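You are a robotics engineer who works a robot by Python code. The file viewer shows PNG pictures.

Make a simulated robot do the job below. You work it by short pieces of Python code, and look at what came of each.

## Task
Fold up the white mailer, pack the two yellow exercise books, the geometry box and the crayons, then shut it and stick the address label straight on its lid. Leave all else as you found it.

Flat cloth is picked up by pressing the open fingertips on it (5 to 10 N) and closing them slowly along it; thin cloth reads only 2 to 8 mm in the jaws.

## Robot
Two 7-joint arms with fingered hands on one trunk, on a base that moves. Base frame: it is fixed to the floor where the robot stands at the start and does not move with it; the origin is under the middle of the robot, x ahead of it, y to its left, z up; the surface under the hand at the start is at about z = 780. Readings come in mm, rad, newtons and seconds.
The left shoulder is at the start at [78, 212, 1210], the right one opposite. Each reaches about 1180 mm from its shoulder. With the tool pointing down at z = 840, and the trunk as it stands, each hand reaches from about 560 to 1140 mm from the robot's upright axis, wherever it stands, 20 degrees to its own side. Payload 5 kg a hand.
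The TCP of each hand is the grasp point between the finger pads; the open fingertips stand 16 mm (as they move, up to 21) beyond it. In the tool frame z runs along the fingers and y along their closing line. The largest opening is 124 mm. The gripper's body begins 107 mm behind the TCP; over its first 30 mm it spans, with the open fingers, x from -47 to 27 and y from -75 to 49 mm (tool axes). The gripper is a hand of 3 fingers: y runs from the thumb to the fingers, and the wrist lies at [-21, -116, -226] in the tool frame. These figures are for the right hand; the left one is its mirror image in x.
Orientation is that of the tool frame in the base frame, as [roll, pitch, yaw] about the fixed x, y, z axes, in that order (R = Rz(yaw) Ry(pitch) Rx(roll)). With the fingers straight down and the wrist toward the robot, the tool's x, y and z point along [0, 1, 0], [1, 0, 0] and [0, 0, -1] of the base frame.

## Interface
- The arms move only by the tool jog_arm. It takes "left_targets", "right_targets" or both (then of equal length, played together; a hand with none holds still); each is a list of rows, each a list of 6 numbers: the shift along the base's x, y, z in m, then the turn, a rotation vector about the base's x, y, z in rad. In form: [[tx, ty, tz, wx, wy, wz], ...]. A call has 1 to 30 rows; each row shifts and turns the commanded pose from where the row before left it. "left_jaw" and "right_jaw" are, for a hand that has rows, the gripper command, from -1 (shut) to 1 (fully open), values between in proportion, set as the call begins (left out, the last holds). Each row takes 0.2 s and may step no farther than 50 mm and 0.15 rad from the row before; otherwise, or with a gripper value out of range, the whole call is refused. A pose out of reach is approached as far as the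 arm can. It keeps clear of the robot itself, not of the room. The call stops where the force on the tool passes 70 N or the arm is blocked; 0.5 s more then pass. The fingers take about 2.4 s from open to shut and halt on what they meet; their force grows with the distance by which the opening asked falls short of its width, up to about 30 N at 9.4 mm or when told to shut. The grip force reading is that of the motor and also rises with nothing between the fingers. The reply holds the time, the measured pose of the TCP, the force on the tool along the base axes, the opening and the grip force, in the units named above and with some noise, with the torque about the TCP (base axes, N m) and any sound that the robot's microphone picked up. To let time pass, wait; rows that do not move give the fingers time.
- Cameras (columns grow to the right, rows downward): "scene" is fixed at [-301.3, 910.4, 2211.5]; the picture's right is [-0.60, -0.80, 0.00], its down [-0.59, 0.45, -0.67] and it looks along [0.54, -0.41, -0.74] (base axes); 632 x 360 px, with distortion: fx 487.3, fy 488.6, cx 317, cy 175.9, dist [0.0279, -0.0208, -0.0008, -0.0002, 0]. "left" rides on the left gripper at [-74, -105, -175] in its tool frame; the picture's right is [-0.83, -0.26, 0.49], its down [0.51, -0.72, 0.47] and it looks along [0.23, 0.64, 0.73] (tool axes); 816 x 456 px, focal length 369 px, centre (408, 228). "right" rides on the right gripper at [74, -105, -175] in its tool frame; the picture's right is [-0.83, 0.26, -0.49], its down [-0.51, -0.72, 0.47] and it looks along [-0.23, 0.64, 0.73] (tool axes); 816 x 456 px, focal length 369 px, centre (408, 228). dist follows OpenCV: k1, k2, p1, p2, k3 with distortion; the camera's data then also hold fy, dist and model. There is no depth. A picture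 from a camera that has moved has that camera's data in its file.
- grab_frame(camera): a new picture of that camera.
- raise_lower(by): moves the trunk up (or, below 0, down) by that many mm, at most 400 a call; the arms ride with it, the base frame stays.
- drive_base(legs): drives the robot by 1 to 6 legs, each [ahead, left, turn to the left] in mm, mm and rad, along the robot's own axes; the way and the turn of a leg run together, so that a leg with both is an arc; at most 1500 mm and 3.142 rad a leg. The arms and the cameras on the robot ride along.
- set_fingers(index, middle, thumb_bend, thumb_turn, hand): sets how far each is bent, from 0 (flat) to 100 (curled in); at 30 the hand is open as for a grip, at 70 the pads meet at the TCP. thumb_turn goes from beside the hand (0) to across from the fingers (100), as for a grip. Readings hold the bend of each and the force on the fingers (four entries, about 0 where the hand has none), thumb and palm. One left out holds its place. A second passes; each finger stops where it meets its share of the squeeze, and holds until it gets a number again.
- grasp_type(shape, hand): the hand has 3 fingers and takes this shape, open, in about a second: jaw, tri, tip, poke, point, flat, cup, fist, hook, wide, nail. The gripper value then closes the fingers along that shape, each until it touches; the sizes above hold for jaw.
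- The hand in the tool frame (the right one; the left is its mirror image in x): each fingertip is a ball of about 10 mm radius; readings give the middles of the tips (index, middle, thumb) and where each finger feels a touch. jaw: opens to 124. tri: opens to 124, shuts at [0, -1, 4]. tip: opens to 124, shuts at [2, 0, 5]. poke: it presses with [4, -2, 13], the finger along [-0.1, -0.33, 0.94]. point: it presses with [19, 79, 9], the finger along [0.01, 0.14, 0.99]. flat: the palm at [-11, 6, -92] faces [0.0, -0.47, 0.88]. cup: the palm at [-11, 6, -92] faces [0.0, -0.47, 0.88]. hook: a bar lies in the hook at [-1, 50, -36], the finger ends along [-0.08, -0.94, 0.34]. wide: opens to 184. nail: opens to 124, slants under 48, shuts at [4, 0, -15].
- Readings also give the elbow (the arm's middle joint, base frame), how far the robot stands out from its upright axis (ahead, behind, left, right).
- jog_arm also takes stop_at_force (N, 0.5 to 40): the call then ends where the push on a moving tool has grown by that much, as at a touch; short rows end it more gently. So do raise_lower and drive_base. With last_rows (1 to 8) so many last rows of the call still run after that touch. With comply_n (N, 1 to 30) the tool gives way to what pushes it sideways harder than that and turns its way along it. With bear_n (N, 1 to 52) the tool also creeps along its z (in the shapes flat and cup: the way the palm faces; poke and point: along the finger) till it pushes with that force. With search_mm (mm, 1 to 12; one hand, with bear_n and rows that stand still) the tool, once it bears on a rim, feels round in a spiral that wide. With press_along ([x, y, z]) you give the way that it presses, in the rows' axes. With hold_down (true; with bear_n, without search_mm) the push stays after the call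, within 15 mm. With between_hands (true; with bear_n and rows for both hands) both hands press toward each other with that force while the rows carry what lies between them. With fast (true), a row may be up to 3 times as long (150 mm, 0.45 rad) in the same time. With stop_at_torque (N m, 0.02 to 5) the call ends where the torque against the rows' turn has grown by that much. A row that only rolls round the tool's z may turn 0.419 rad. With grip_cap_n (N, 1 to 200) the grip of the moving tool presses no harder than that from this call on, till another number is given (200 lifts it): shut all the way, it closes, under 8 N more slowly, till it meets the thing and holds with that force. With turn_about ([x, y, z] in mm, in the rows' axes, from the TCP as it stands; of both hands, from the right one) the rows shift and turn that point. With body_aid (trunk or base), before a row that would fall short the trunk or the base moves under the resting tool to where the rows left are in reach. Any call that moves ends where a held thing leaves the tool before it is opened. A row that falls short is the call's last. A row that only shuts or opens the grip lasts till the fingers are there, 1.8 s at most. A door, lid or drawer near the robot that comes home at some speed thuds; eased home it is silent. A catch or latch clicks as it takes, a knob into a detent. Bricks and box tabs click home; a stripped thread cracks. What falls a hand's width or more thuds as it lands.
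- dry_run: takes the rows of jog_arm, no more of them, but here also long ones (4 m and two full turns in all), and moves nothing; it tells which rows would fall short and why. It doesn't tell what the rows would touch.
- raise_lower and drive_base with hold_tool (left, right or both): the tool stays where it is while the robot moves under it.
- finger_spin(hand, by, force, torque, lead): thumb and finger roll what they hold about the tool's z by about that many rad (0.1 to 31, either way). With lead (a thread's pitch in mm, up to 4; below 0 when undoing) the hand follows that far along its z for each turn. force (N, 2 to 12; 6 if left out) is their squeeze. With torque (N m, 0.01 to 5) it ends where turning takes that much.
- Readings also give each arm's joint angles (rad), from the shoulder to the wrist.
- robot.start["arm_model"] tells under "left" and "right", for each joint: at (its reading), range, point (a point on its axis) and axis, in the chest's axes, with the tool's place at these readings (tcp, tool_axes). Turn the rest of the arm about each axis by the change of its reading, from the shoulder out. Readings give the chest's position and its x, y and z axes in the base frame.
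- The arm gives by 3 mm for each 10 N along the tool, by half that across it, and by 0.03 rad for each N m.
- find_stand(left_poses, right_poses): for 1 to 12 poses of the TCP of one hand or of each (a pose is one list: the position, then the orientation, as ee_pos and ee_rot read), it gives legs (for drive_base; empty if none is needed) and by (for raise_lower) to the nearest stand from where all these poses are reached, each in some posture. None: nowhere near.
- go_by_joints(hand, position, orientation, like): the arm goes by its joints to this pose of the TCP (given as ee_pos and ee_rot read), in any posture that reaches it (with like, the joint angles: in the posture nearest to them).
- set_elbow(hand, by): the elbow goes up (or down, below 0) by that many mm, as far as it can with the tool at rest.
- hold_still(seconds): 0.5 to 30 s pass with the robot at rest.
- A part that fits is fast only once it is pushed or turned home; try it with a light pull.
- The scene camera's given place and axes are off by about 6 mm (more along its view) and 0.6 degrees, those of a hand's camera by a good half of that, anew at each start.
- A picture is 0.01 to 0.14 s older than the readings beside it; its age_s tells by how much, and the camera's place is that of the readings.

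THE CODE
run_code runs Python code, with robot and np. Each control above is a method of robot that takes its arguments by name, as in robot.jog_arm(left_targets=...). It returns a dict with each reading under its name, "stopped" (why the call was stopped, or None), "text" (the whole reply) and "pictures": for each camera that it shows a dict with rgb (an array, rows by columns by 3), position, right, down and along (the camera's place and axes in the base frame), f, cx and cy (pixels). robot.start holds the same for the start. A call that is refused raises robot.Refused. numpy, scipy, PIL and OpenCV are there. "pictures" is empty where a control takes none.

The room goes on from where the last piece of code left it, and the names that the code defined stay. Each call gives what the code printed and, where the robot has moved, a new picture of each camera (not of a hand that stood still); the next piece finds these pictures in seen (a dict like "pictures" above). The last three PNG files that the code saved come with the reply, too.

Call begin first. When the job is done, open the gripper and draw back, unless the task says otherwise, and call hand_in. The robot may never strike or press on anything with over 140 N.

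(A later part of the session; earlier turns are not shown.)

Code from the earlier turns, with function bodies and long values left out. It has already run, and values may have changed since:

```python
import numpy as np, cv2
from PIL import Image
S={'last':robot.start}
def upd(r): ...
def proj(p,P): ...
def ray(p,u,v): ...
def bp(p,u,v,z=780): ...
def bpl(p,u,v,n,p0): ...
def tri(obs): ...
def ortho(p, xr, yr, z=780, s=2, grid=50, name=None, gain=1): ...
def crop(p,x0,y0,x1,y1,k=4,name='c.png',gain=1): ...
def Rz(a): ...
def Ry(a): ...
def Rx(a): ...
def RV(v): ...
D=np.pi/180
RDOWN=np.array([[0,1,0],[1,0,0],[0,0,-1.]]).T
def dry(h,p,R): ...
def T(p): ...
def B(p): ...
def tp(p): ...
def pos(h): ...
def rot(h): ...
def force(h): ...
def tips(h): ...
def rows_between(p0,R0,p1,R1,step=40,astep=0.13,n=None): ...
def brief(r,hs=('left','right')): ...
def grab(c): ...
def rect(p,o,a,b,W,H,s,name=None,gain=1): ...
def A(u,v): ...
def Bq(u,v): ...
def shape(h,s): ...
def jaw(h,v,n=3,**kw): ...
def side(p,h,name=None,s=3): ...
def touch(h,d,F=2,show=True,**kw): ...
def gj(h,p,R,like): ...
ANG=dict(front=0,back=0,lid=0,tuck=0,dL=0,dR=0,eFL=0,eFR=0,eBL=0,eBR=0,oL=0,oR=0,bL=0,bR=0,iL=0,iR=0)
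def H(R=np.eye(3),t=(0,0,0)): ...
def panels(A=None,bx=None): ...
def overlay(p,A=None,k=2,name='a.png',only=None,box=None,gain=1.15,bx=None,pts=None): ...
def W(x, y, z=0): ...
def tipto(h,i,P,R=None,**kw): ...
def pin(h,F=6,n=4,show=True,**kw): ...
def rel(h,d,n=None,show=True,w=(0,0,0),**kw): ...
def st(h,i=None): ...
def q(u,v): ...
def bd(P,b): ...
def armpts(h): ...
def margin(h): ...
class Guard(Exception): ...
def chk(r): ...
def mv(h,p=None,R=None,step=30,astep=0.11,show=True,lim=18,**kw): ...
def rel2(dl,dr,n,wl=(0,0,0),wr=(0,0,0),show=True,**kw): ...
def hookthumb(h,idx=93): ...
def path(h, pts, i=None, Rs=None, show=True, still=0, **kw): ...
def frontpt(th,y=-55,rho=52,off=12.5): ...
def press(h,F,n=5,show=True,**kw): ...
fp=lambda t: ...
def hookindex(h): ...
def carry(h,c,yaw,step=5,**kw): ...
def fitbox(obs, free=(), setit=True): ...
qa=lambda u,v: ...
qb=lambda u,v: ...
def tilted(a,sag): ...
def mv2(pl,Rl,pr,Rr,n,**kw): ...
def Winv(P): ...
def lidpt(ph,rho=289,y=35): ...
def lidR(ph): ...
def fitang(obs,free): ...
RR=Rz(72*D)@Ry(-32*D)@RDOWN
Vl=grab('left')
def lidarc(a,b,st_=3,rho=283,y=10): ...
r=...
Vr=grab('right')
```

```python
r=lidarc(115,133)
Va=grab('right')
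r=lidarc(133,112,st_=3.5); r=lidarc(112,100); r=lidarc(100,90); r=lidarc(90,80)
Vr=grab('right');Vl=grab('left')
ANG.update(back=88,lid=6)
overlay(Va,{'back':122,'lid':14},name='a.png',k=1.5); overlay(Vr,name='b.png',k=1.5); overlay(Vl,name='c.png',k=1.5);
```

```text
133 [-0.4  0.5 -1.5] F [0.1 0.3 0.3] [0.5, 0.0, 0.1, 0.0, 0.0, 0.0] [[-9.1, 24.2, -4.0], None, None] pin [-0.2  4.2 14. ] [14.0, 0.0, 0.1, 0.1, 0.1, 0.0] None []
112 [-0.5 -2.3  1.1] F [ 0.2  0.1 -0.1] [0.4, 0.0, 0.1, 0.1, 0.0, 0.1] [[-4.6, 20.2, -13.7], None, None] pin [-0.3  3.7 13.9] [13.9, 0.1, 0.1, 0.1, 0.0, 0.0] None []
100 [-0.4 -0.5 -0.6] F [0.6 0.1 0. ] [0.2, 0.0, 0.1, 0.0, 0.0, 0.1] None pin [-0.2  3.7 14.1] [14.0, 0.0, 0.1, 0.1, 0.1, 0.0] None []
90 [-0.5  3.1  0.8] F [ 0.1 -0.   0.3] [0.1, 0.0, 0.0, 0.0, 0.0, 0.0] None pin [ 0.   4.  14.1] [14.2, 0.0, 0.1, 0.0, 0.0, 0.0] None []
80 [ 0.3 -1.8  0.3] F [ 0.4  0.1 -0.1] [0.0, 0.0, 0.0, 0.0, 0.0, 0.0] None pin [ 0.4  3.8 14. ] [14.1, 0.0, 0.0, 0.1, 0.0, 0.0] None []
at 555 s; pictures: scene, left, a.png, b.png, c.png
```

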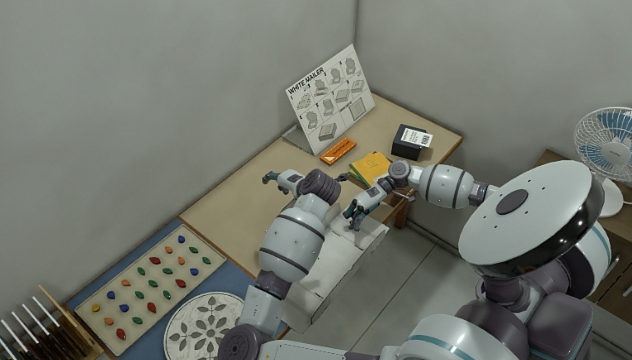

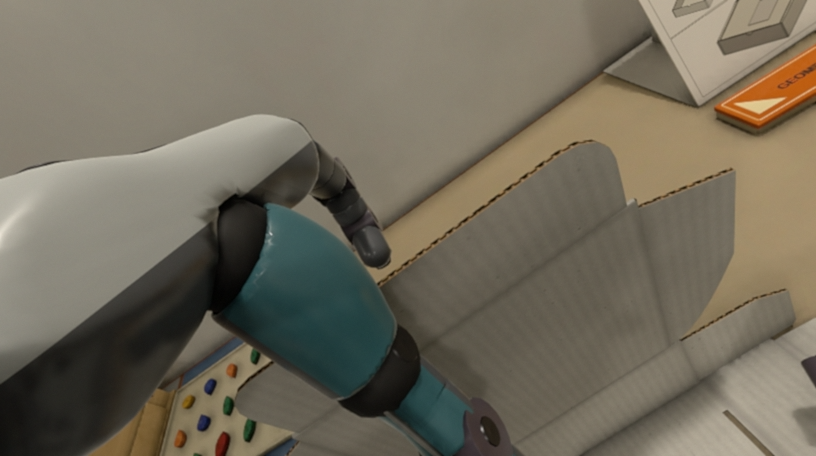

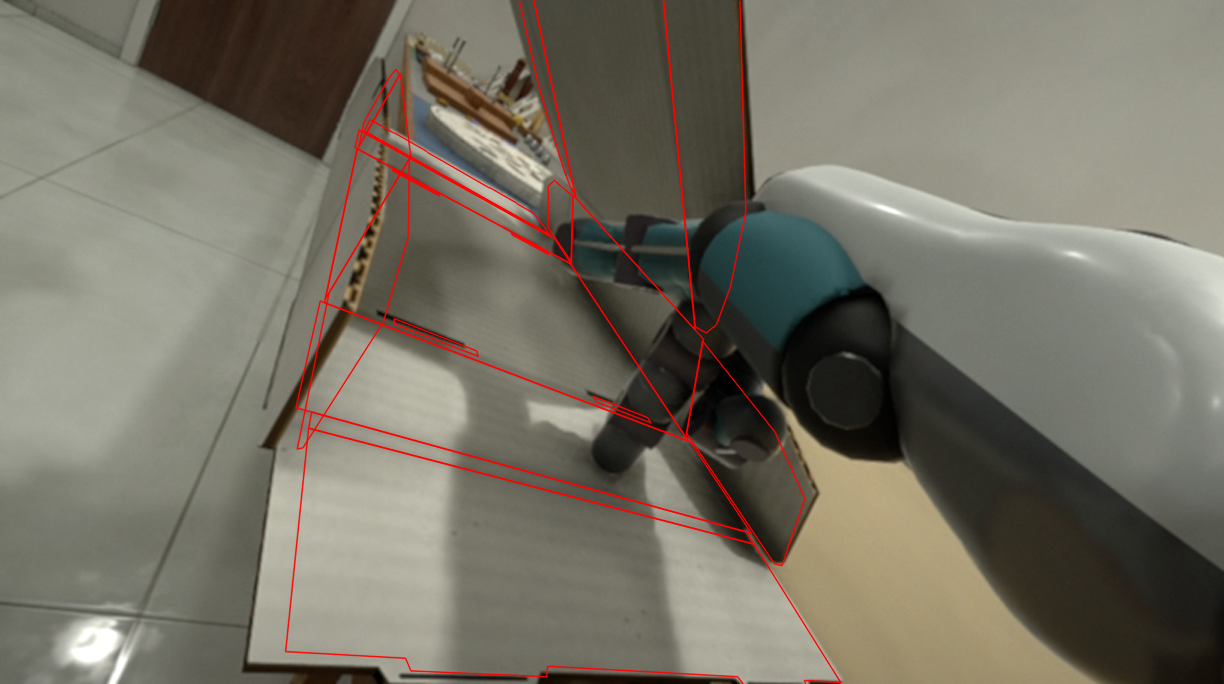

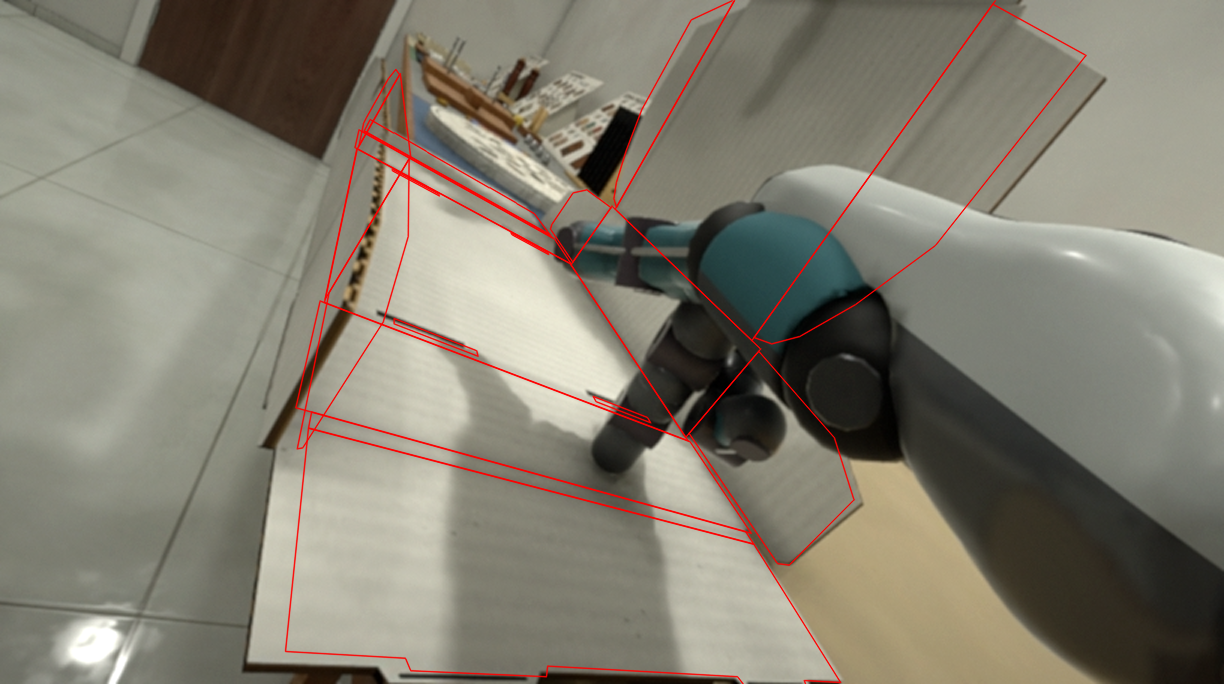

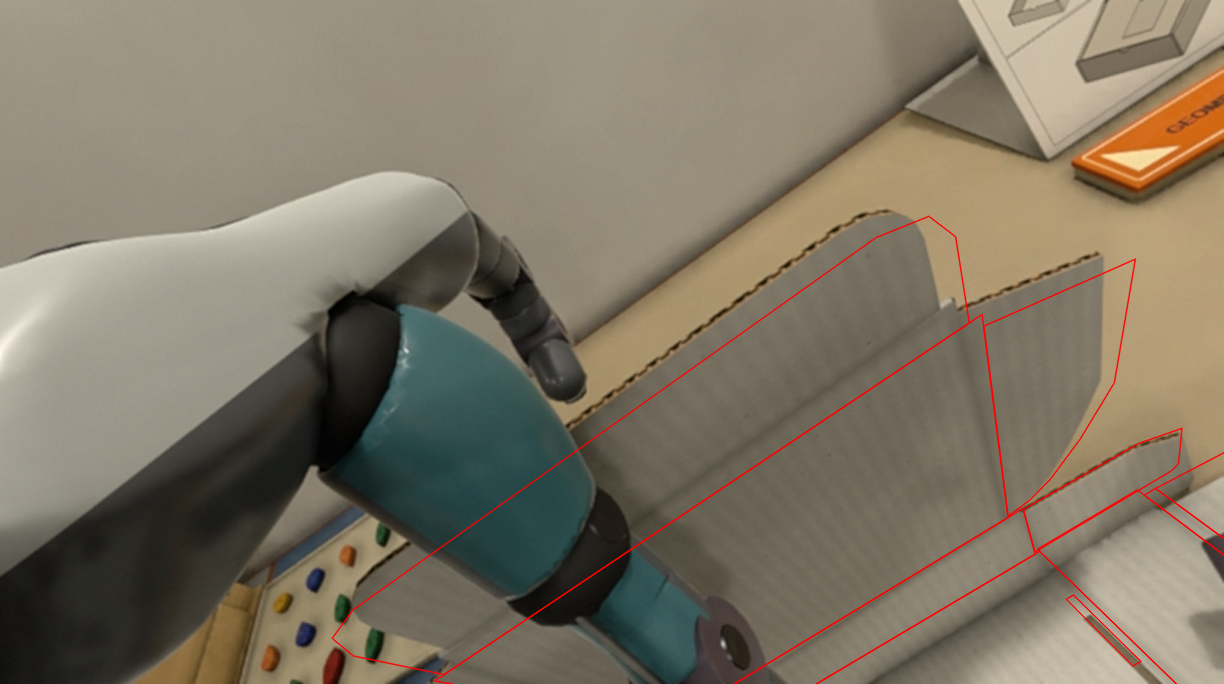

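```python
r=lidarc(80,120,st_=4); r=lidarc(120,138,rho=281); r=lidarc(138,110,st_=3.5,rho=281); r=lidarc(110,82,st_=3.5)
r=rel('left',[0,0,70],n=4,show=False)
r=rel('right',[0,0,10],n=5,show=False); r=rel('right',[0,-10,90],n=5,show=False)
r=mv('left',[560,480,1150],Rz(-30*D)@Ry(-10*D)@RDOWN)
shape('left','jaw')
r=mv('left',[400,470,1000],Rz(-35*D)@Ry(-12*D)@RDOWN)
shape('right','jaw')
r=mv('right',[420,90,980],Rz(25*D)@Ry(-12*D)@RDOWN)
Vr=grab('right');Vl=grab('left')
ANG.update(back=90,lid=5)
overlay(Vl,name='a.png',k=2); overlay(Vr,name='b.png',k=2);
```

```text
120 [ 2.4  0.3 -2.8] F [0.  0.1 0.2] [0.4, 0.1, 0.0, 0.0, 0.1, 0.0] [[-4.3, 19.9, -12.9], None, None] pin [ 0.1  3.6 13.9] [14.2, 0.0, 0.0, 0.0, 0.0, 0.0] None []
138 [-0.8 -0.4  1. ] F [-0.2  0.1  0.5] [0.6, 0.0, 0.1, 0.0, 0.1, 0.1] [[-9.9, 24.5, -4.0], None, None] pin [-0.   3.5 14.1] [14.0, 0.0, 0.0, 0.0, 0.0, 0.0] None []
110 [-1.3  1.7 -1. ] F [ 0.2 -0.1  0. ] [0.2, 0.1, 0.1, 0.0, 0.1, 0.0] None pin [-0.   3.3 13.9] [14.1, 0.0, 0.0, 0.1, 0.1, 0.0] None []
82 [-0.4 -1.   1.7] F [ 0.2 -0.3  0.3] [0.1, 0.1, 0.0, 0.0, 0.0, 0.0] None pin [-0.2  3.3 14.2] [14.1, 0.1, 0.0, 0.1, 0.0, 0.0] None []
t=573.0 stopped=None
 left: p=[ 558.5  480.  1150.2] rv=[ -2.7  -9.5 -30. ] F=[-0.1  0.5 -0.9] w=115.1 gf=0.1 ff=[0.0, 0.0, 0.0, 0.1, 0.1, 0.0] elb=[ 223.  913. 1161.]
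   margin 356 table
jaw [[-8.2, 70.5, 3.6], [15.7, 72.4, 4.8], [1.2, -74.0, 1.9]] [30.0, 30.0, 34.0, 97.0] 117.3
t=578.0 stopped=None
 left: p=[397.7 473.6 999.7] rv=[ -3.6 -11.5 -34.9] F=[ 0.8 -0.7  0.3] w=117.3 gf=0.0 ff=[0.0, 0.0, 0.1, 0.0, 0.0, 0.0] elb=[  91.  977. 1116.]
   margin 356 table
jaw [[8.6, 68.6, 5.3], [-15.9, 70.7, 5.5], [55.0, 47.7, -42.7]] [31.0, 30.0, 0.0, 0.0] 53.1
t=590.3 stopped=None
 right: p=[421.   90.5 982.3] rv=[  2.4 -12.2  24.9] F=[-1.  -0.2  0.6] w=53.1 gf=0.1 ff=[0.0, 0.0, 0.0, 0.0, 0.0, 0.1] elb=[ -29. -309. 1178.]
   margin 36 fan
at 592 s; pictures: scene, right, left, a.png, b.png
```

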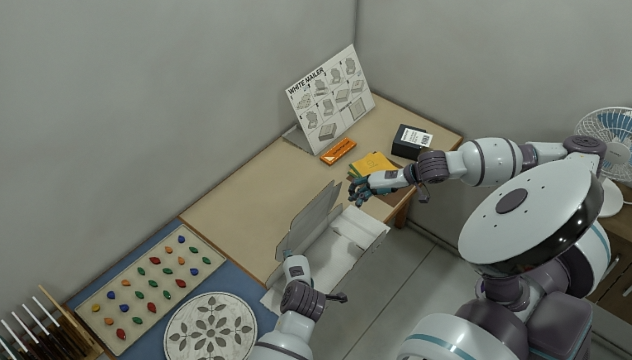

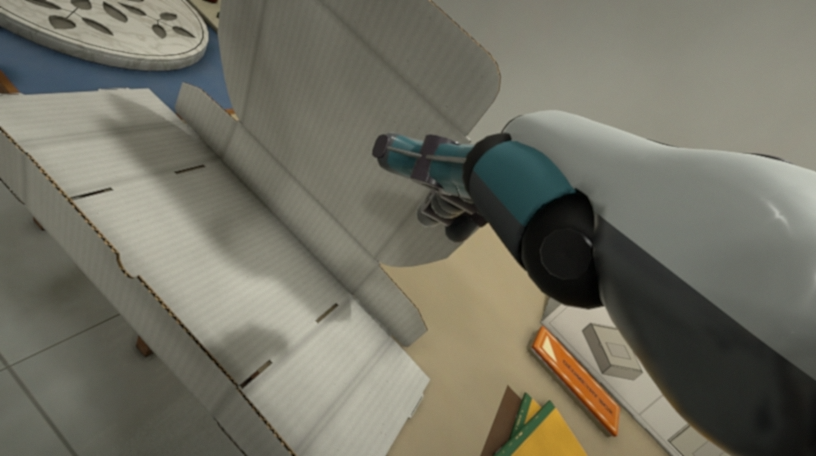

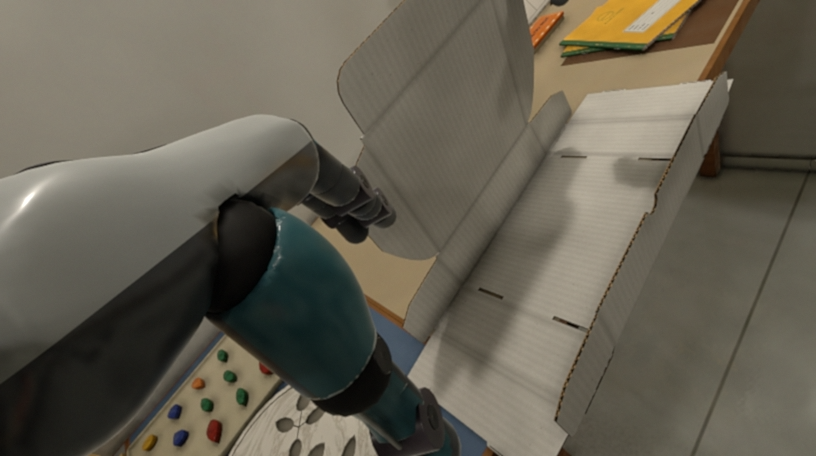

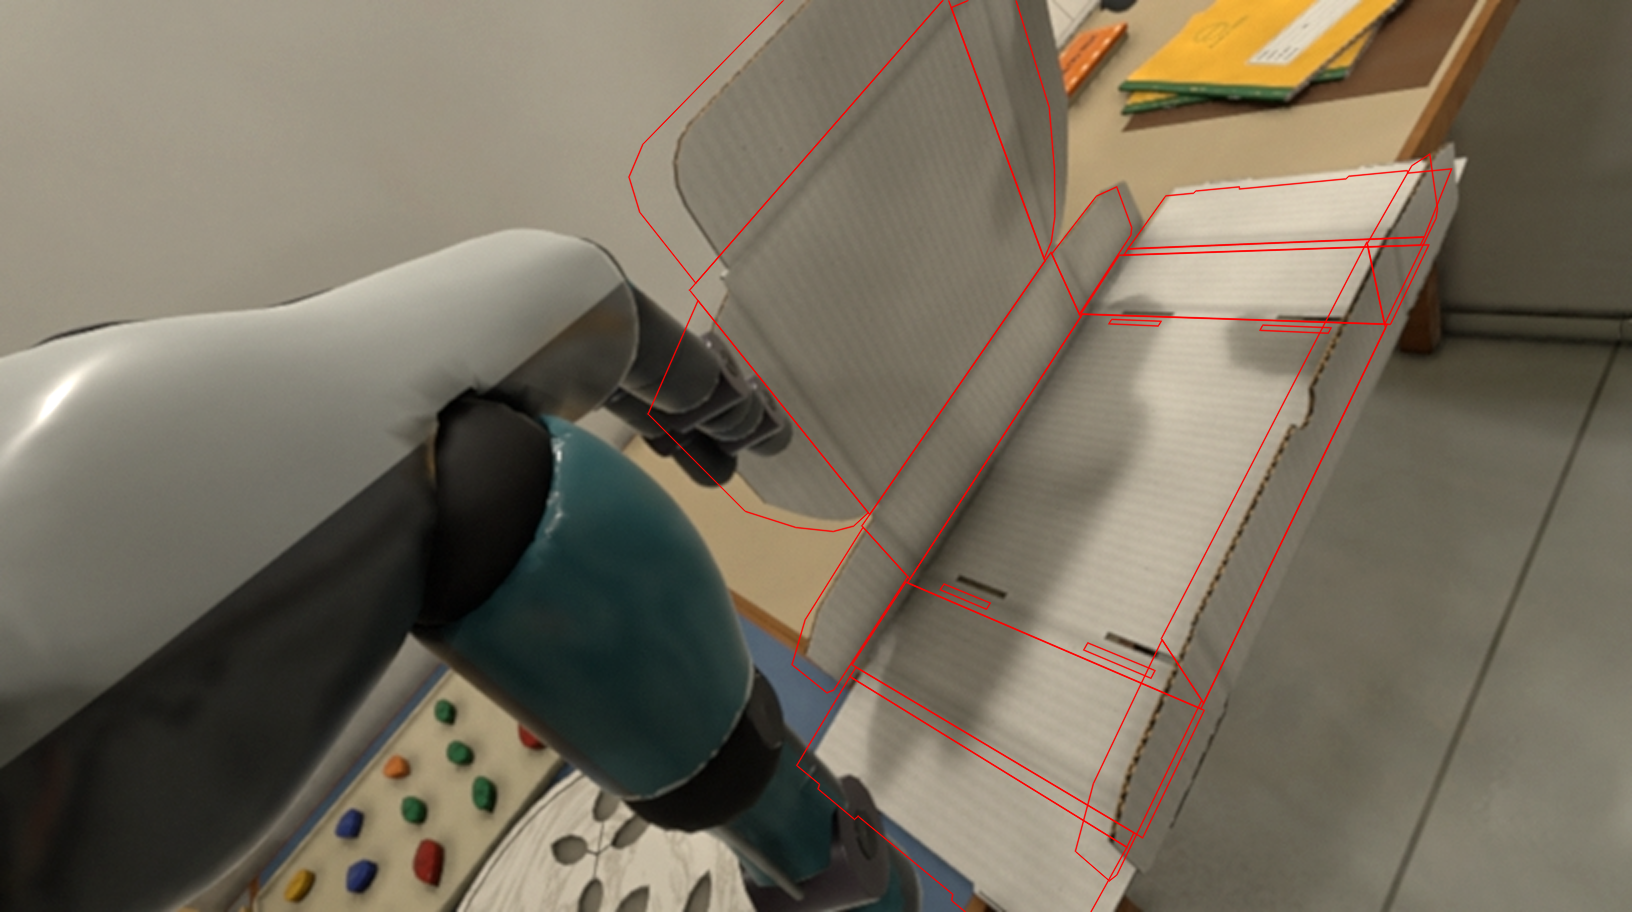

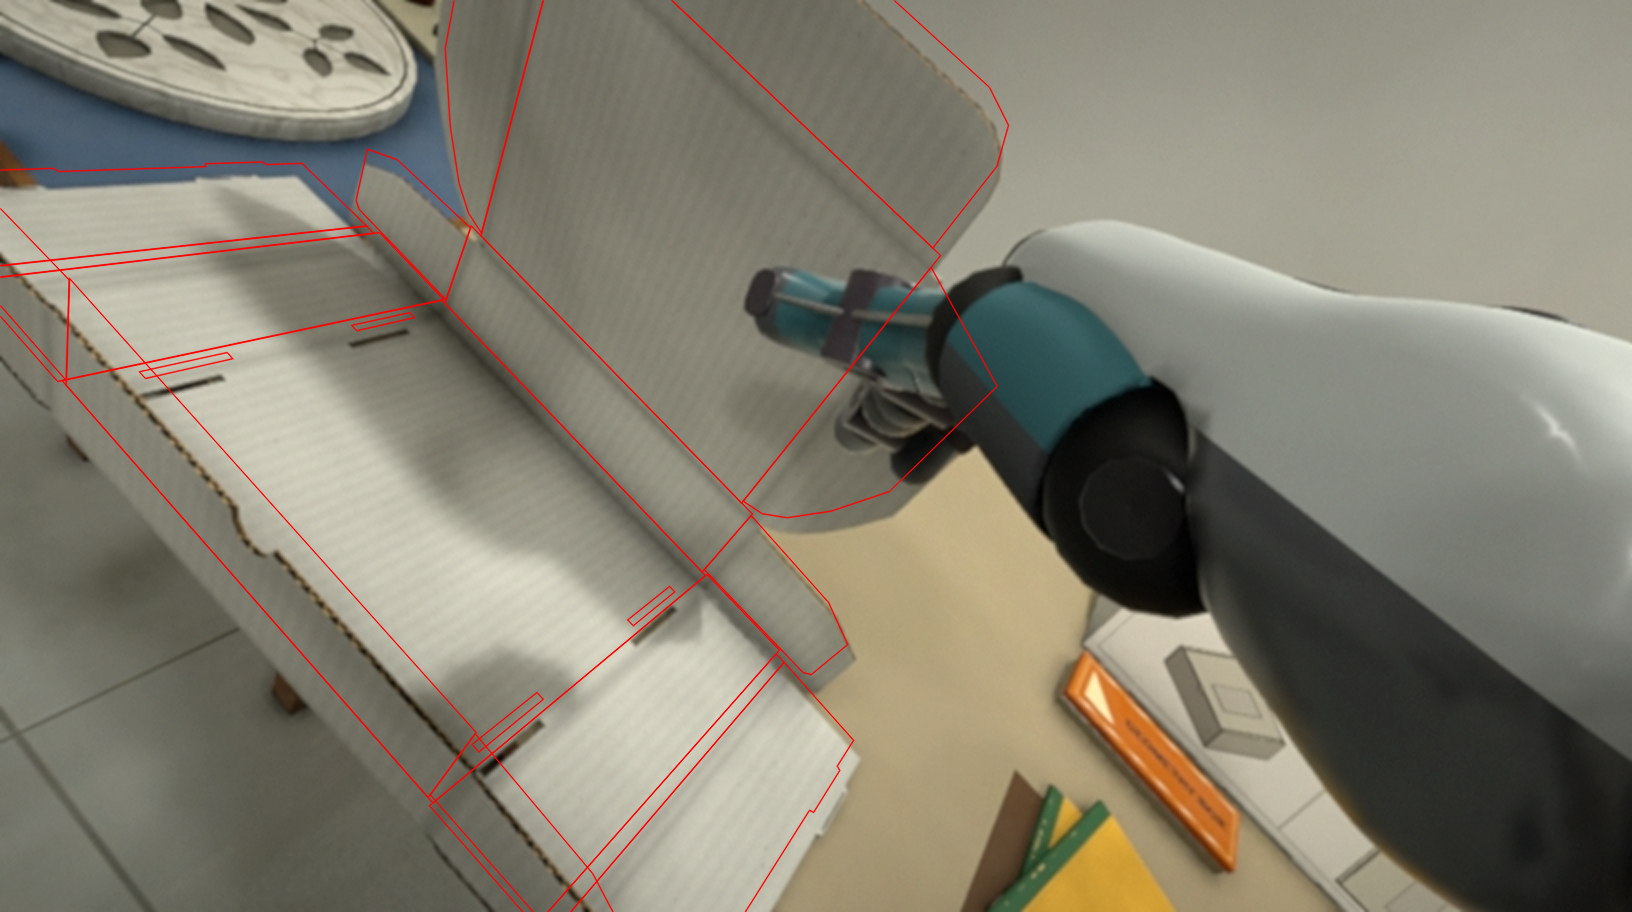

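```python
fitbox([(Vl,1148,313,2,'floor',(51,-117.8,1)),(Vl,982,587,2,'floor',(51,117.8,1)),(Vr,379,339,2,'floor',(51,117.8,1)),(Vr,654,626,2,'floor',(51,-117.8,1)),(Vr,512,748,2,'floor',(-51,-117.8,1)),(Vl,724,272,2,'lid',(187.5,112.5)),(Vr,385,168,2,'eBL',(46,91)),(Vr,855,657,2,'eBR',(46,-91)),(Vl,1126,181,2,'eBR',(46,-91)),(Vl,1293,425,2,'front',(-62,11)),(Vr,277,552,2,'front',(-62,-11))],free=('back','lid','front'))
r=upd(robot.set_elbow(hand='right',by=-100)); brief(r,('right',)); print(margin('right'))
r=upd(robot.set_fingers(thumb_bend=30,thumb_turn=100,hand='right')); print(r['right_fingertips'],r['right_bend'])
for i in range(3):
    r=upd(robot.hold_still(seconds=1)); print(r['right_fingertips'],r['right_bend'],r['right_finger forces'],r['right_grasp_force'])
```

```text
fit [468.1 256.4   2.   78.5  21.7  92.6] res 2.9
t=595.0 stopped=None
 right: p=[420.5  90.4 982.1] rv=[  2.7 -11.9  25.1] F=[ 0.3 -0.6  0.3] w=53.1 gf=0.0 ff=[0.0, 0.0, 0.1, 0.0, 0.0, 0.1] elb=[ -45. -278. 1088.]
(np.float64(67.01135139506266), 'fan')
[[9.1, 70.1, 3.9], [-15.9, 70.7, 5.5], [84.3, 8.4, -25.9]] [31.0, 30.0, 32.0, 34.0]
[[9.1, 70.1, 3.9], [-15.9, 70.7, 5.5], [80.9, -54.5, -15.6]] [31.0, 30.0, 33.0, 54.0] [0.0, 0.0, 0.0, 0.0, 0.1, 0.1] 0.0
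[[9.1, 70.1, 3.9], [-15.9, 70.7, 5.5], [33.6, -75.2, -1.0]] [31.0, 30.0, 30.0, 81.0] [0.1, 0.0, 0.1, 0.1, 0.0, 0.0] 0.0
[[9.1, 70.1, 3.9], [-15.9, 70.7, 5.5], [-0.6, -71.7, 1.3]] [31.0, 30.0, 30.0, 97.0] [0.0, 0.0, 0.1, 0.1, 0.0, 0.0] 0.0
at 601 s; pictures: scene, right
```

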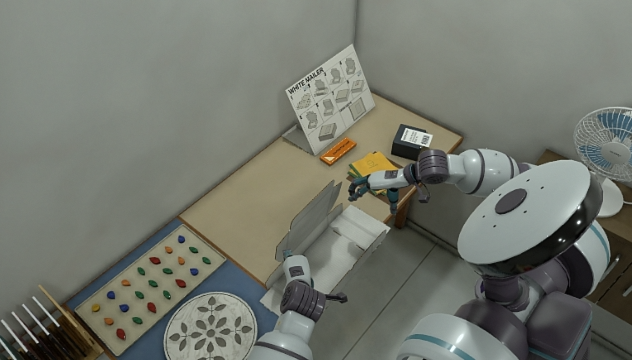

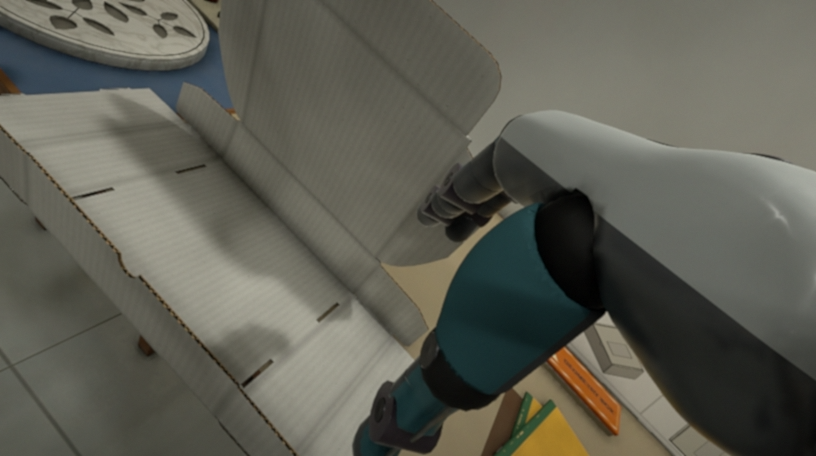

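```python
def shape(h,s,wait=1.0):
    r=upd(robot.grasp_type(shape=s,hand=h)); prev=None
    for i in range(8):
        r=upd(robot.hold_still(seconds=0.5)); f=np.array(r[h+'_fingertips'])
        if prev is not None and np.abs(f-prev).max()<1.5: break
        prev=f
    print(s,r[h+'_fingertips'],r[h+'_bend'],r[h+'_grip_width']); return r
shape('right','poke'); S['iright']=0
RL=Rz(-65*D)@Ry(-1*D)@RDOWN
r=mv('left',W(0,55,130),RL)
r=mv('left',W(0,55,20),RL,step=15)
r=press('left',14)
RR=Rz(60*D)@Ry(-30*D)@RDOWN
r=tipto('right',0,W(-118,-188,120),RR)
r=tipto('right',0,W(-118,-188,42),RR,step=15)
Vl=grab('left');Vr=grab('right')
overlay(Vl,name='a.png',k=1.5); overlay(Vr,name='b.png',k=1.5);
```

```text
poke [[6.1, -7.1, 0.5], [-13.6, -5.3, -57.3], [22.0, 6.1, -43.9]] [73.0, 93.0, 100.0, 83.0] 0.0
t=608.8 stopped=None
 left: p=[468.  310.4 912.4] rv=[ -0.7  -1.1 -65. ] F=[ 0.3  0.5 -1.3] w=117.3 gf=0.2 ff=[0.0, 0.1, 0.0, 0.1, 0.0, 0.0] elb=[ 246.  821. 1060.]
   margin 247 table
t=611.2 stopped=None
 left: p=[465.9 310.9 802. ] rv=[ -0.7  -1.2 -65. ] F=[1.1 0.7 0.2] w=117.3 gf=0.0 ff=[0.1, 0.0, 0.0, 0.0, 0.0, 0.0] elb=[ 216.  814. 1020.]
   margin 167 table
t=613.1 stopped=None
 left: p=[465.8 312.3 795.6] rv=[ -0.8  -1.9 -64.9] F=[-1.1  3.5 15.1] w=115.0 gf=0.2 ff=[0.1, 9.3, 0.0, 0.0, 5.8, 0.1] elb=[ 214.  814. 1020.]
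  ! left_touch: [-, [12.1, 75.6, 15.0], [-2.3, -77.9, 9.9]]
t=621.1 stopped=None
 right: p=[365.7  65.8 907.5] rv=[ 15.3 -27.5  58.6] F=[ 0.6  0.5 -0.1] w=0.0 gf=0.0 ff=[0.0, 0.0, 0.1, 0.0, 0.1, 0.1] elb=[-137. -275. 1088.]
  ! left_touch: [-, [12.4, 75.0, 15.8], [-5.3, -79.2, 11.1]]
   margin 70 fan
t=623.8 stopped=None
 right: p=[365.   69.2 828.5] rv=[ 15.9 -26.8  58.6] F=[-0.4 -0.  -0.2] w=0.0 gf=0.1 ff=[0.1, 0.0, 0.0, 0.1, 0.0, 0.0] elb=[-141. -249. 1041.]
  ! left_touch: [-, [11.8, 75.1, 15.5], [-4.6, -79.6, 11.2]]
   margin 96 fan
at 625 s; pictures: scene, right, left, a.png, b.png
```

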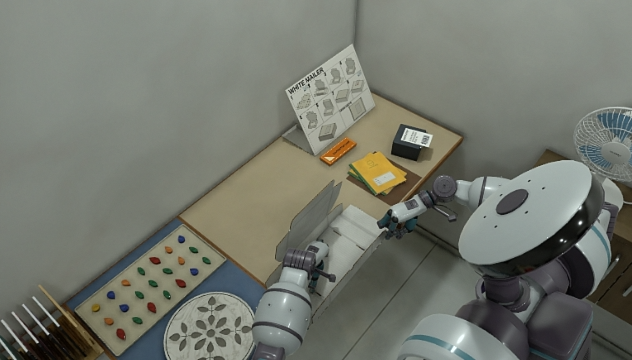

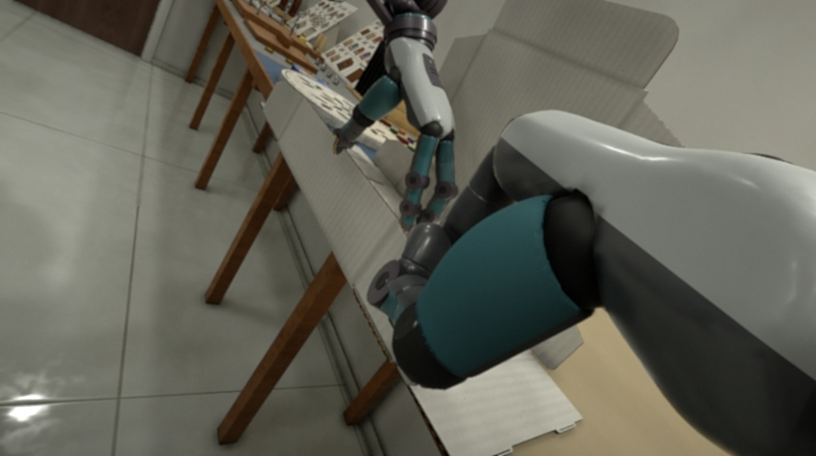

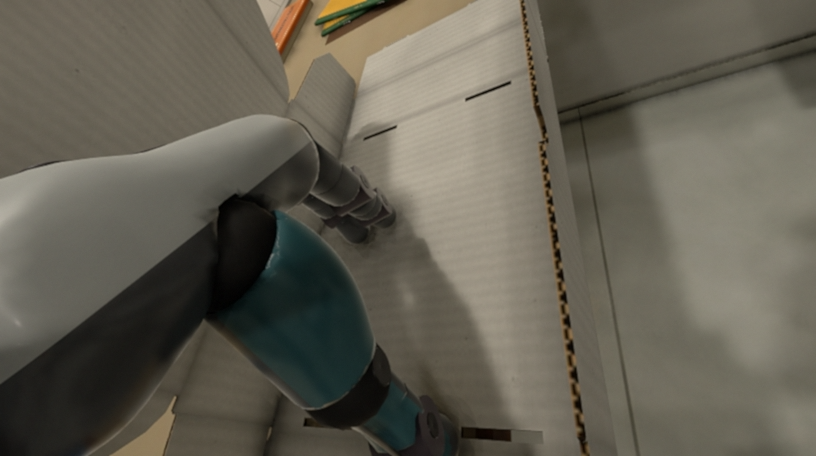

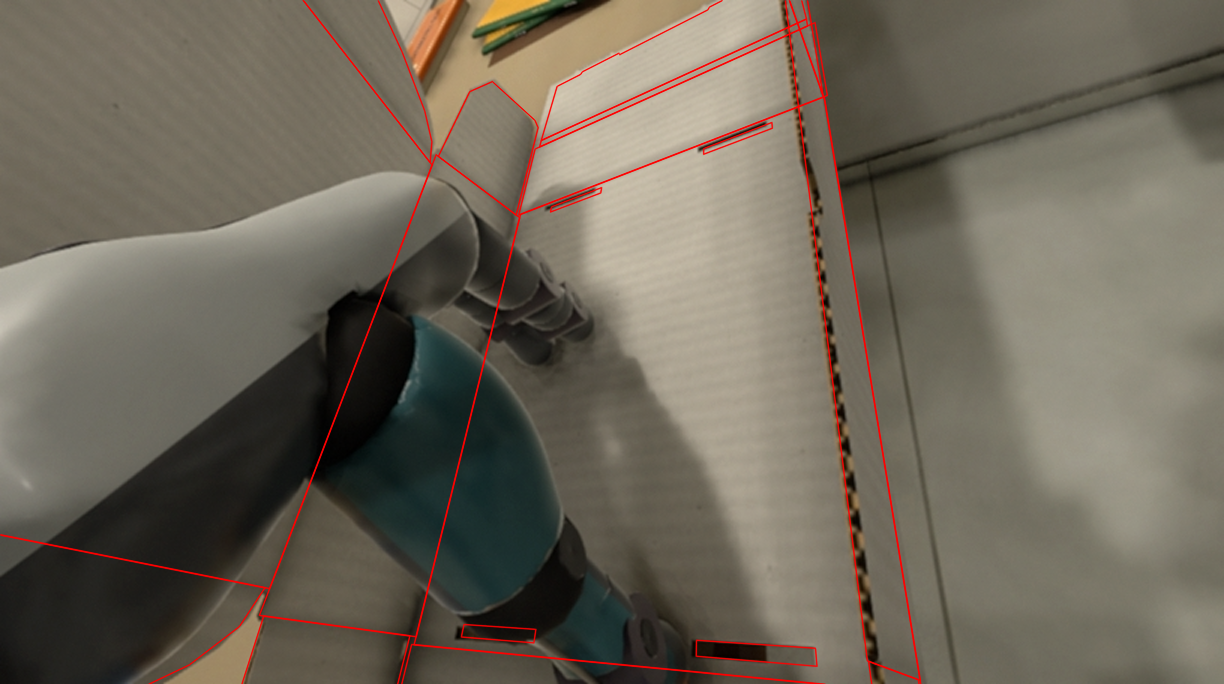

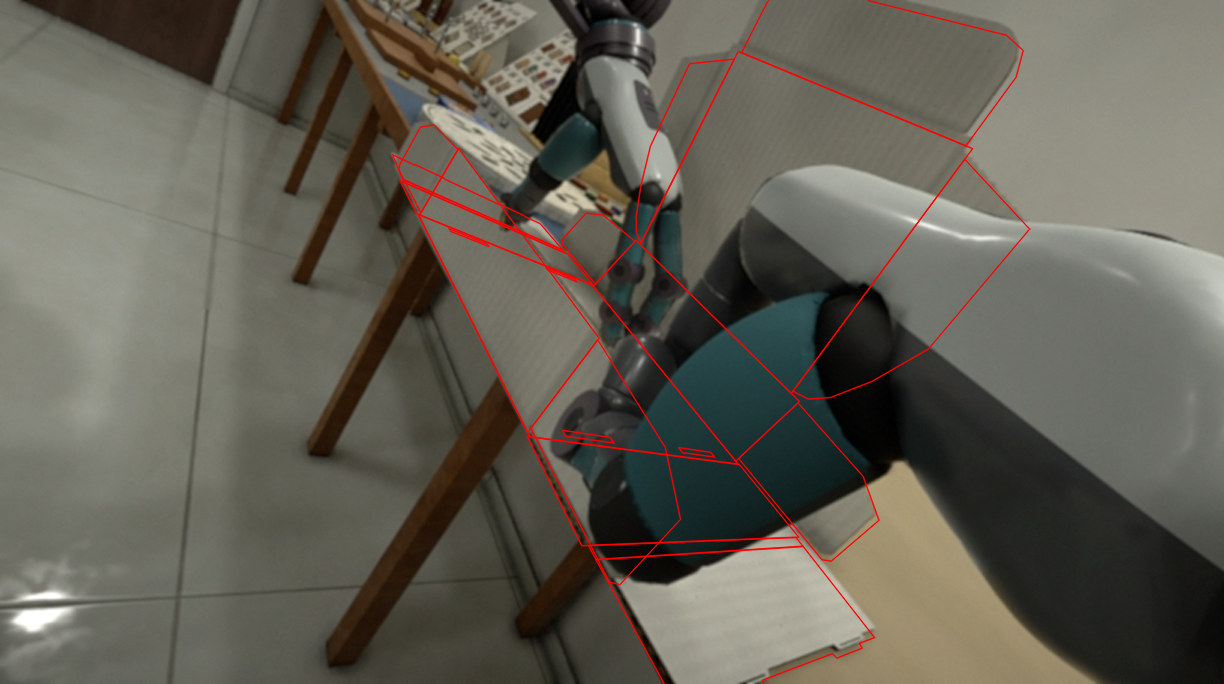

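```python
def ppt(n,l,A): return (panels(A)['_'+n]@np.array(list(l)+[1.]))[:3]
def earpt(n,th,rho=66,h=42,off=10.5,extra={}):
    s=1 if n[2]=='L' else -1; f=-1 if n[1]=='F' else 1
    return ppt(n,(f*h,s*rho,-off),{n:th,**extra})
def eararc(h,n,a,b,st_=6,**kw):
    ths=np.linspace(a,b,int(abs(b-a)/st_)+2)[1:]
    r=path(h,[earpt(n,t,**kw) for t in ths],still=3,show=False); o='left' if h=='right' else 'right'
    print(b,(tips(h)[0]-earpt(n,b,**kw)).round(1),'F',T(r[h+'_mean force']).round(1),r[h+'_finger forces'],r.get(h+'_touch'),'pin',T(r[o+'_mean force']).round(1),r['stopped'],[l for l in r['text'].split('\n') if 'short' in l or 'leant' in l],round(margin(h)[0])); return r
for a,b in ((-8,30),(30,70),(70,120)): r=eararc('right','eFR',a,b)
Va=grab('left')
for a,b in ((120,100),(100,85),(85,65)): r=eararc('right','eFR',a,b)
Vl=grab('left')
Image.fromarray(np.hstack([overlay(Va,{'eFR':120},name=None,k=2.5,box=(300,0,620,220),only=['eFR','front','floor']),overlay(Vl,{'eFR':88},name=None,k=2.5,box=(300,0,620,220),only=['eFR','front','floor'])])).save('a.png')
```

```text
30 [14.7 17.7  6.9] F [-0.3 -0.4 -0.2] [0.5, 0.0, 0.0, 0.0, 0.1, 0.0] [[3.6, 22.3, 13.5], None, None] pin [-0.3  1.6 14.7] None [] 99
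70 [-7.3 -8.7 -3.7] F [-0.5 -0.6  0.1] [0.8, 0.1, 0.0, 0.1, 0.1, 0.0] [[7.8, 6.2, 14.8], None, None] pin [-1.   2.7 15.2] None [] 97
120 [-0.  -2.9  0.7] F [ 0.7 -0.3  0.3] [0.6, 0.0, 0.1, 0.0, 0.0, 0.1] [[15.2, 10.7, -9.7], None, None] pin [-0.2  1.6 15. ] None [] 101
100 [-0.9  1.7 -0.4] F [ 0.3 -0.5 -0.1] [0.3, 0.0, 0.1, 0.0, 0.1, 0.0] None pin [-0.3  1.9 15.4] None [] 101
85 [-1.  -0.   0.6] F [-0.3 -0.3  0.2] [0.1, 0.0, 0.0, 0.0, 0.0, 0.0] None pin [-0.7  1.3 15. ] None [] 97
65 [ 0.8 -1.3 -0.6] F [ 0.1 -0.1  0.2] [0.0, 0.0, 0.0, 0.1, 0.0, 0.0] None pin [-0.7  1.2 14.8] None [] 96
at 642 s; pictures: scene, right, a.png
```

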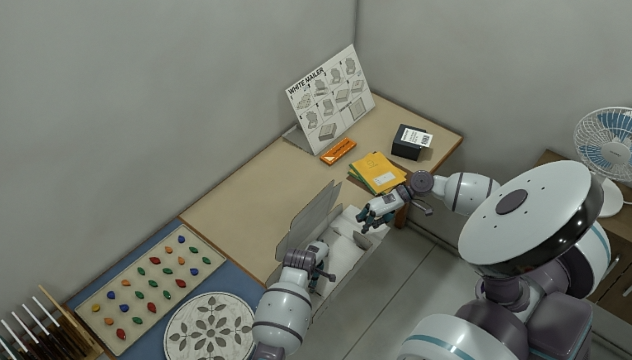

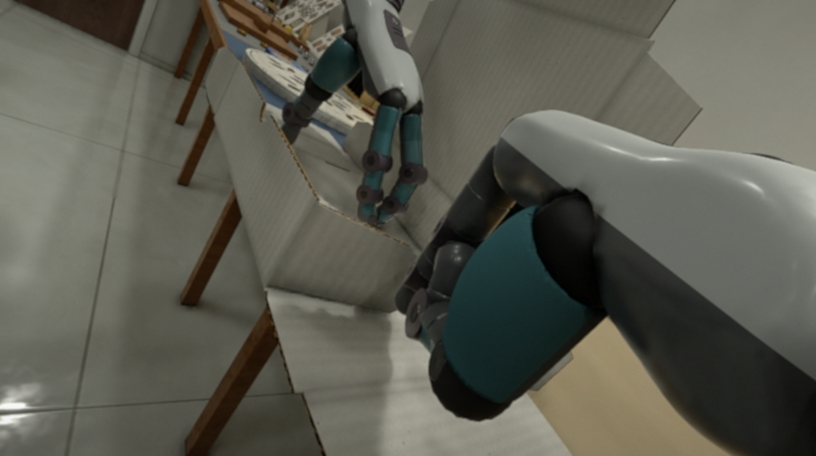

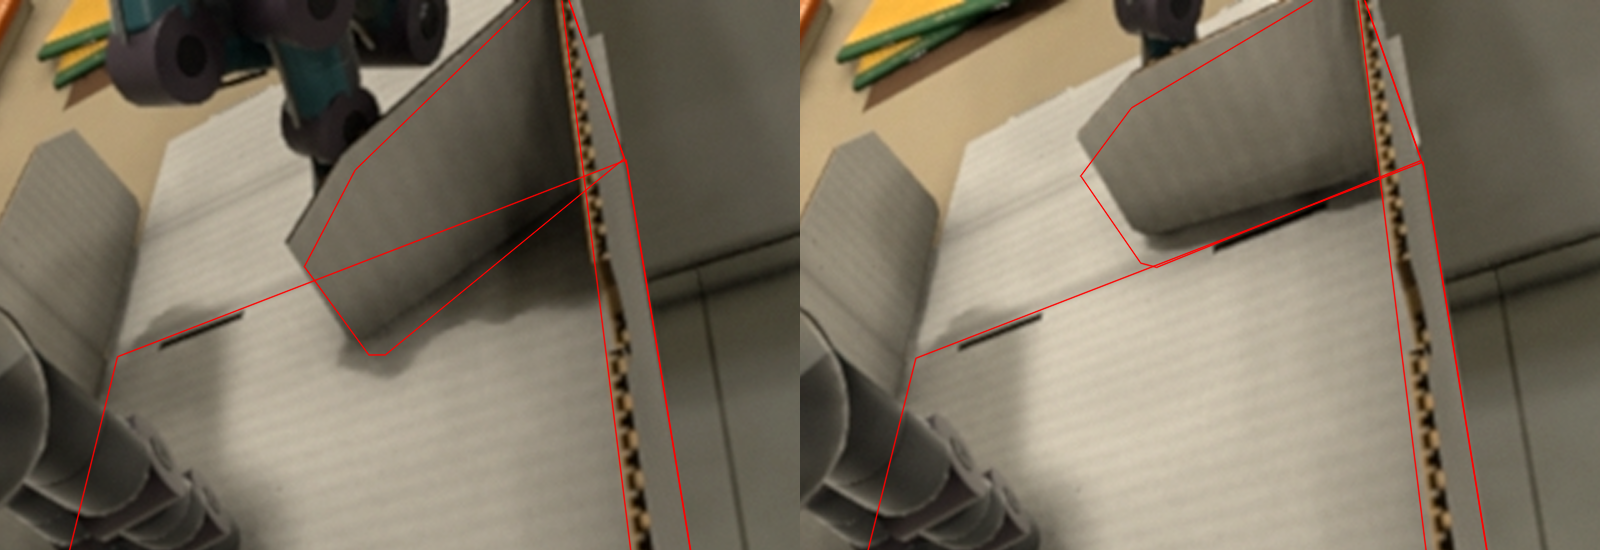

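```python
r=eararc('right','eFR',65,126); r=eararc('right','eFR',126,65,st_=8)
ANG['eFR']=85
r=tipto('right',0,W(-20,-200,110),RR,show=False)
RR=Rz(70*D)@Ry(-27*D)@RDOWN
r=tipto('right',0,W(140,-205,110),RR)
r=tipto('right',0,W(140,-195,43),RR,step=15); print(tips('right').round(), earpt('eBR',0), r['right_fingertips'])
Vr=grab('right'); overlay(Vr,name='a.png',k=1.5);
```

```text
126 [ 0.7  0.3 -1.1] F [ 0.2 -0.3 -0. ] [0.5, 0.0, 0.1, 0.1, 0.0, 0.0] [[16.7, 10.8, -10.5], None, None] pin [-0.2  2.5 15.1] None [] 97
65 [-0.4 -0.2 -0.6] F [0.2 0.  0.3] [0.0, 0.0, 0.0, 0.0, 0.0, 0.0] None pin [-0.1  1.5 14.8] None [] 100
t=655.7 stopped=None
 right: p=[618.8  51.5 898.1] rv=[ 16.6 -23.7  68.6] F=[ 0.6 -0.8  0.3] w=0.0 gf=0.2 ff=[0.0, 0.1, 0.1, 0.0, 0.1, 0.0] elb=[ 127. -178. 1022.]
  ! left_touch: [-, [12.4, 74.7, 16.3], [-5.8, -78.8, 11.2]]
   margin 145 disp
t=658.2 stopped=None
 right: p=[617.6  62.9 828.6] rv=[ 16.5 -23.5  68.4] F=[-0.8  0.3  0.2] w=0.0 gf=0.1 ff=[0.0, 0.0, 0.1, 0.0, 0.0, 0.0] elb=[ 127. -156. 1004.]
  ! left_touch: [-, [12.3, 75.2, 16.1], [-6.2, -79.0, 10.5]]
   margin 120 disp
[[614.  67. 825.]
 [620.  29. 877.]
 [601.  40. 871.]] [588.57789567  73.15528412 821.06112537] [[5.2, 1.0, 4.6], [-13.6, -5.3, -57.3], [7.6, -4.9, -50.3]]
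at 659 s; pictures: scene, right, a.png
```

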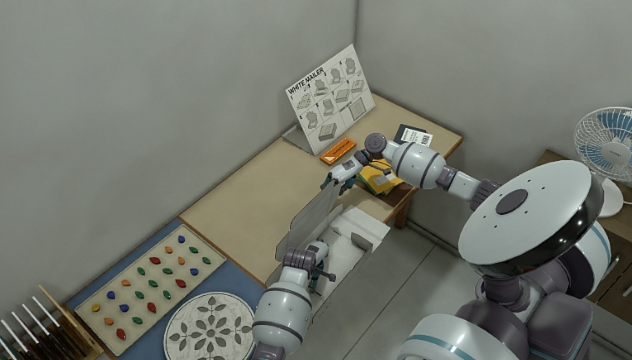

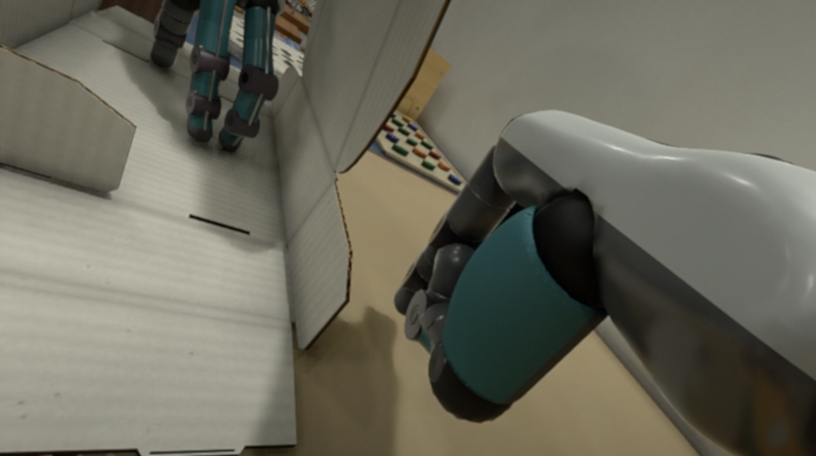

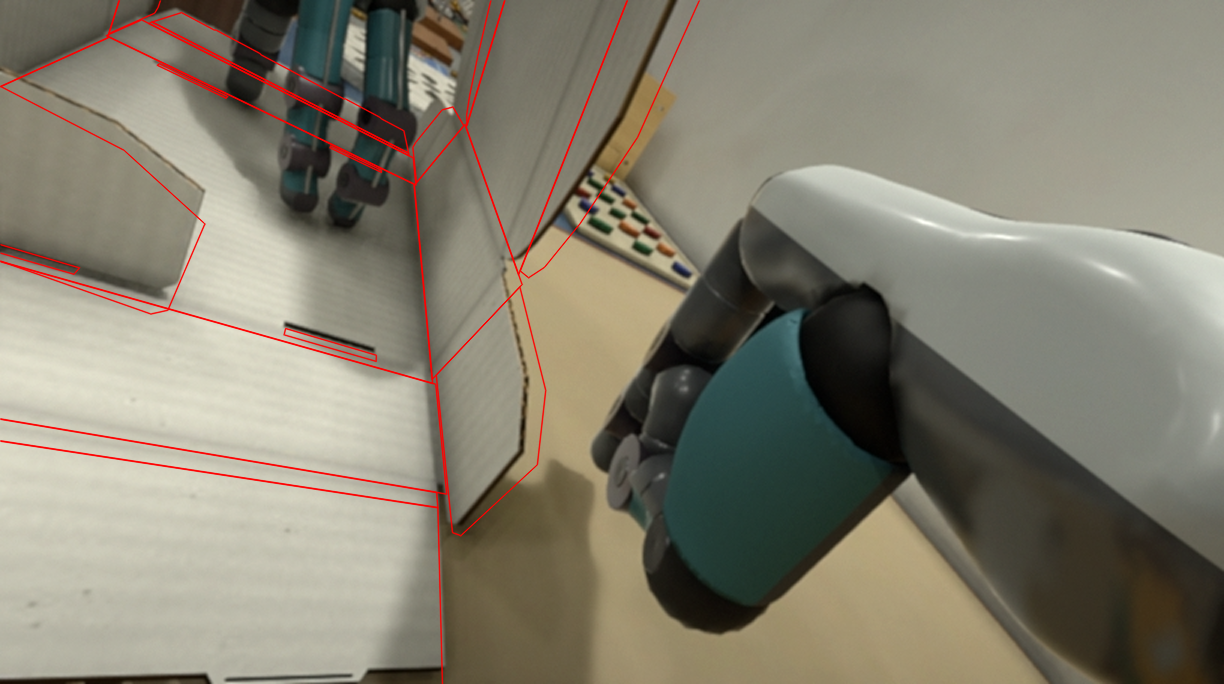

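```python
ANG.update(back=81,lid=20)
r=path('right',[earpt('eBR',-10,rho=70)],show=False)
for a,b in ((-10,45),(45,90)): r=eararc('right','eBR',a,b,rho=68)
RR2=Rz(60*D)@Ry(-30*D)@RDOWN
r=tipto('right',0,earpt('eBR',90,rho=68),RR2,show=False,astep=0.05)
r=eararc('right','eBR',90,125,rho=68)
Va=grab('left')
r=eararc('right','eBR',125,60,rho=68,st_=8)
ANG['eBR']=85
Vl=grab('left');Vr=grab('right')
Image.fromarray(np.hstack([overlay(Va,{'eBR':125},name=None,k=2.5,box=(250,0,570,220),only=['eFR','eBR','floor']),overlay(Vl,name=None,k=2.5,box=(250,0,570,220),only=['eFR','eBR','floor'])])).save('a.png')
overlay(Vr,name='b.png',k=1.5);
```

```text
45 [ 1.7 -0.9 -1.8] F [ 0.6 -0.7 -0.1] [0.5, 0.1, 0.0, 0.0, 0.0, 0.1] [[13.8, 7.0, -4.9], None, None] pin [ 0.1  0.9 15.1] None [] 119
90 [0.8 1.3 2.5] F [ 0.4 -0.3  0.1] [0.4, 0.0, 0.0, 0.0, 0.0, 0.1] [[9.2, 12.4, 7.2], None, None] pin [-0.2  0.7 15.1] None [] 114
125 [-2.6 -5.2  1.8] F [-0.2 -0.3 -0.2] [0.5, 0.1, 0.1, 0.0, 0.0, 0.0] [[9.8, 1.3, 4.8], None, None] pin [ 0.2  0.9 15.2] None [] 115
60 [ 4.8  8.5 -1.9] F [ 0.1 -0.2 -0.1] [0.1, 0.1, 0.0, 0.0, 0.0, 0.1] None pin [ 0.2  0.5 14.9] None [] 113
at 677 s; pictures: scene, right, a.png, b.png
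```

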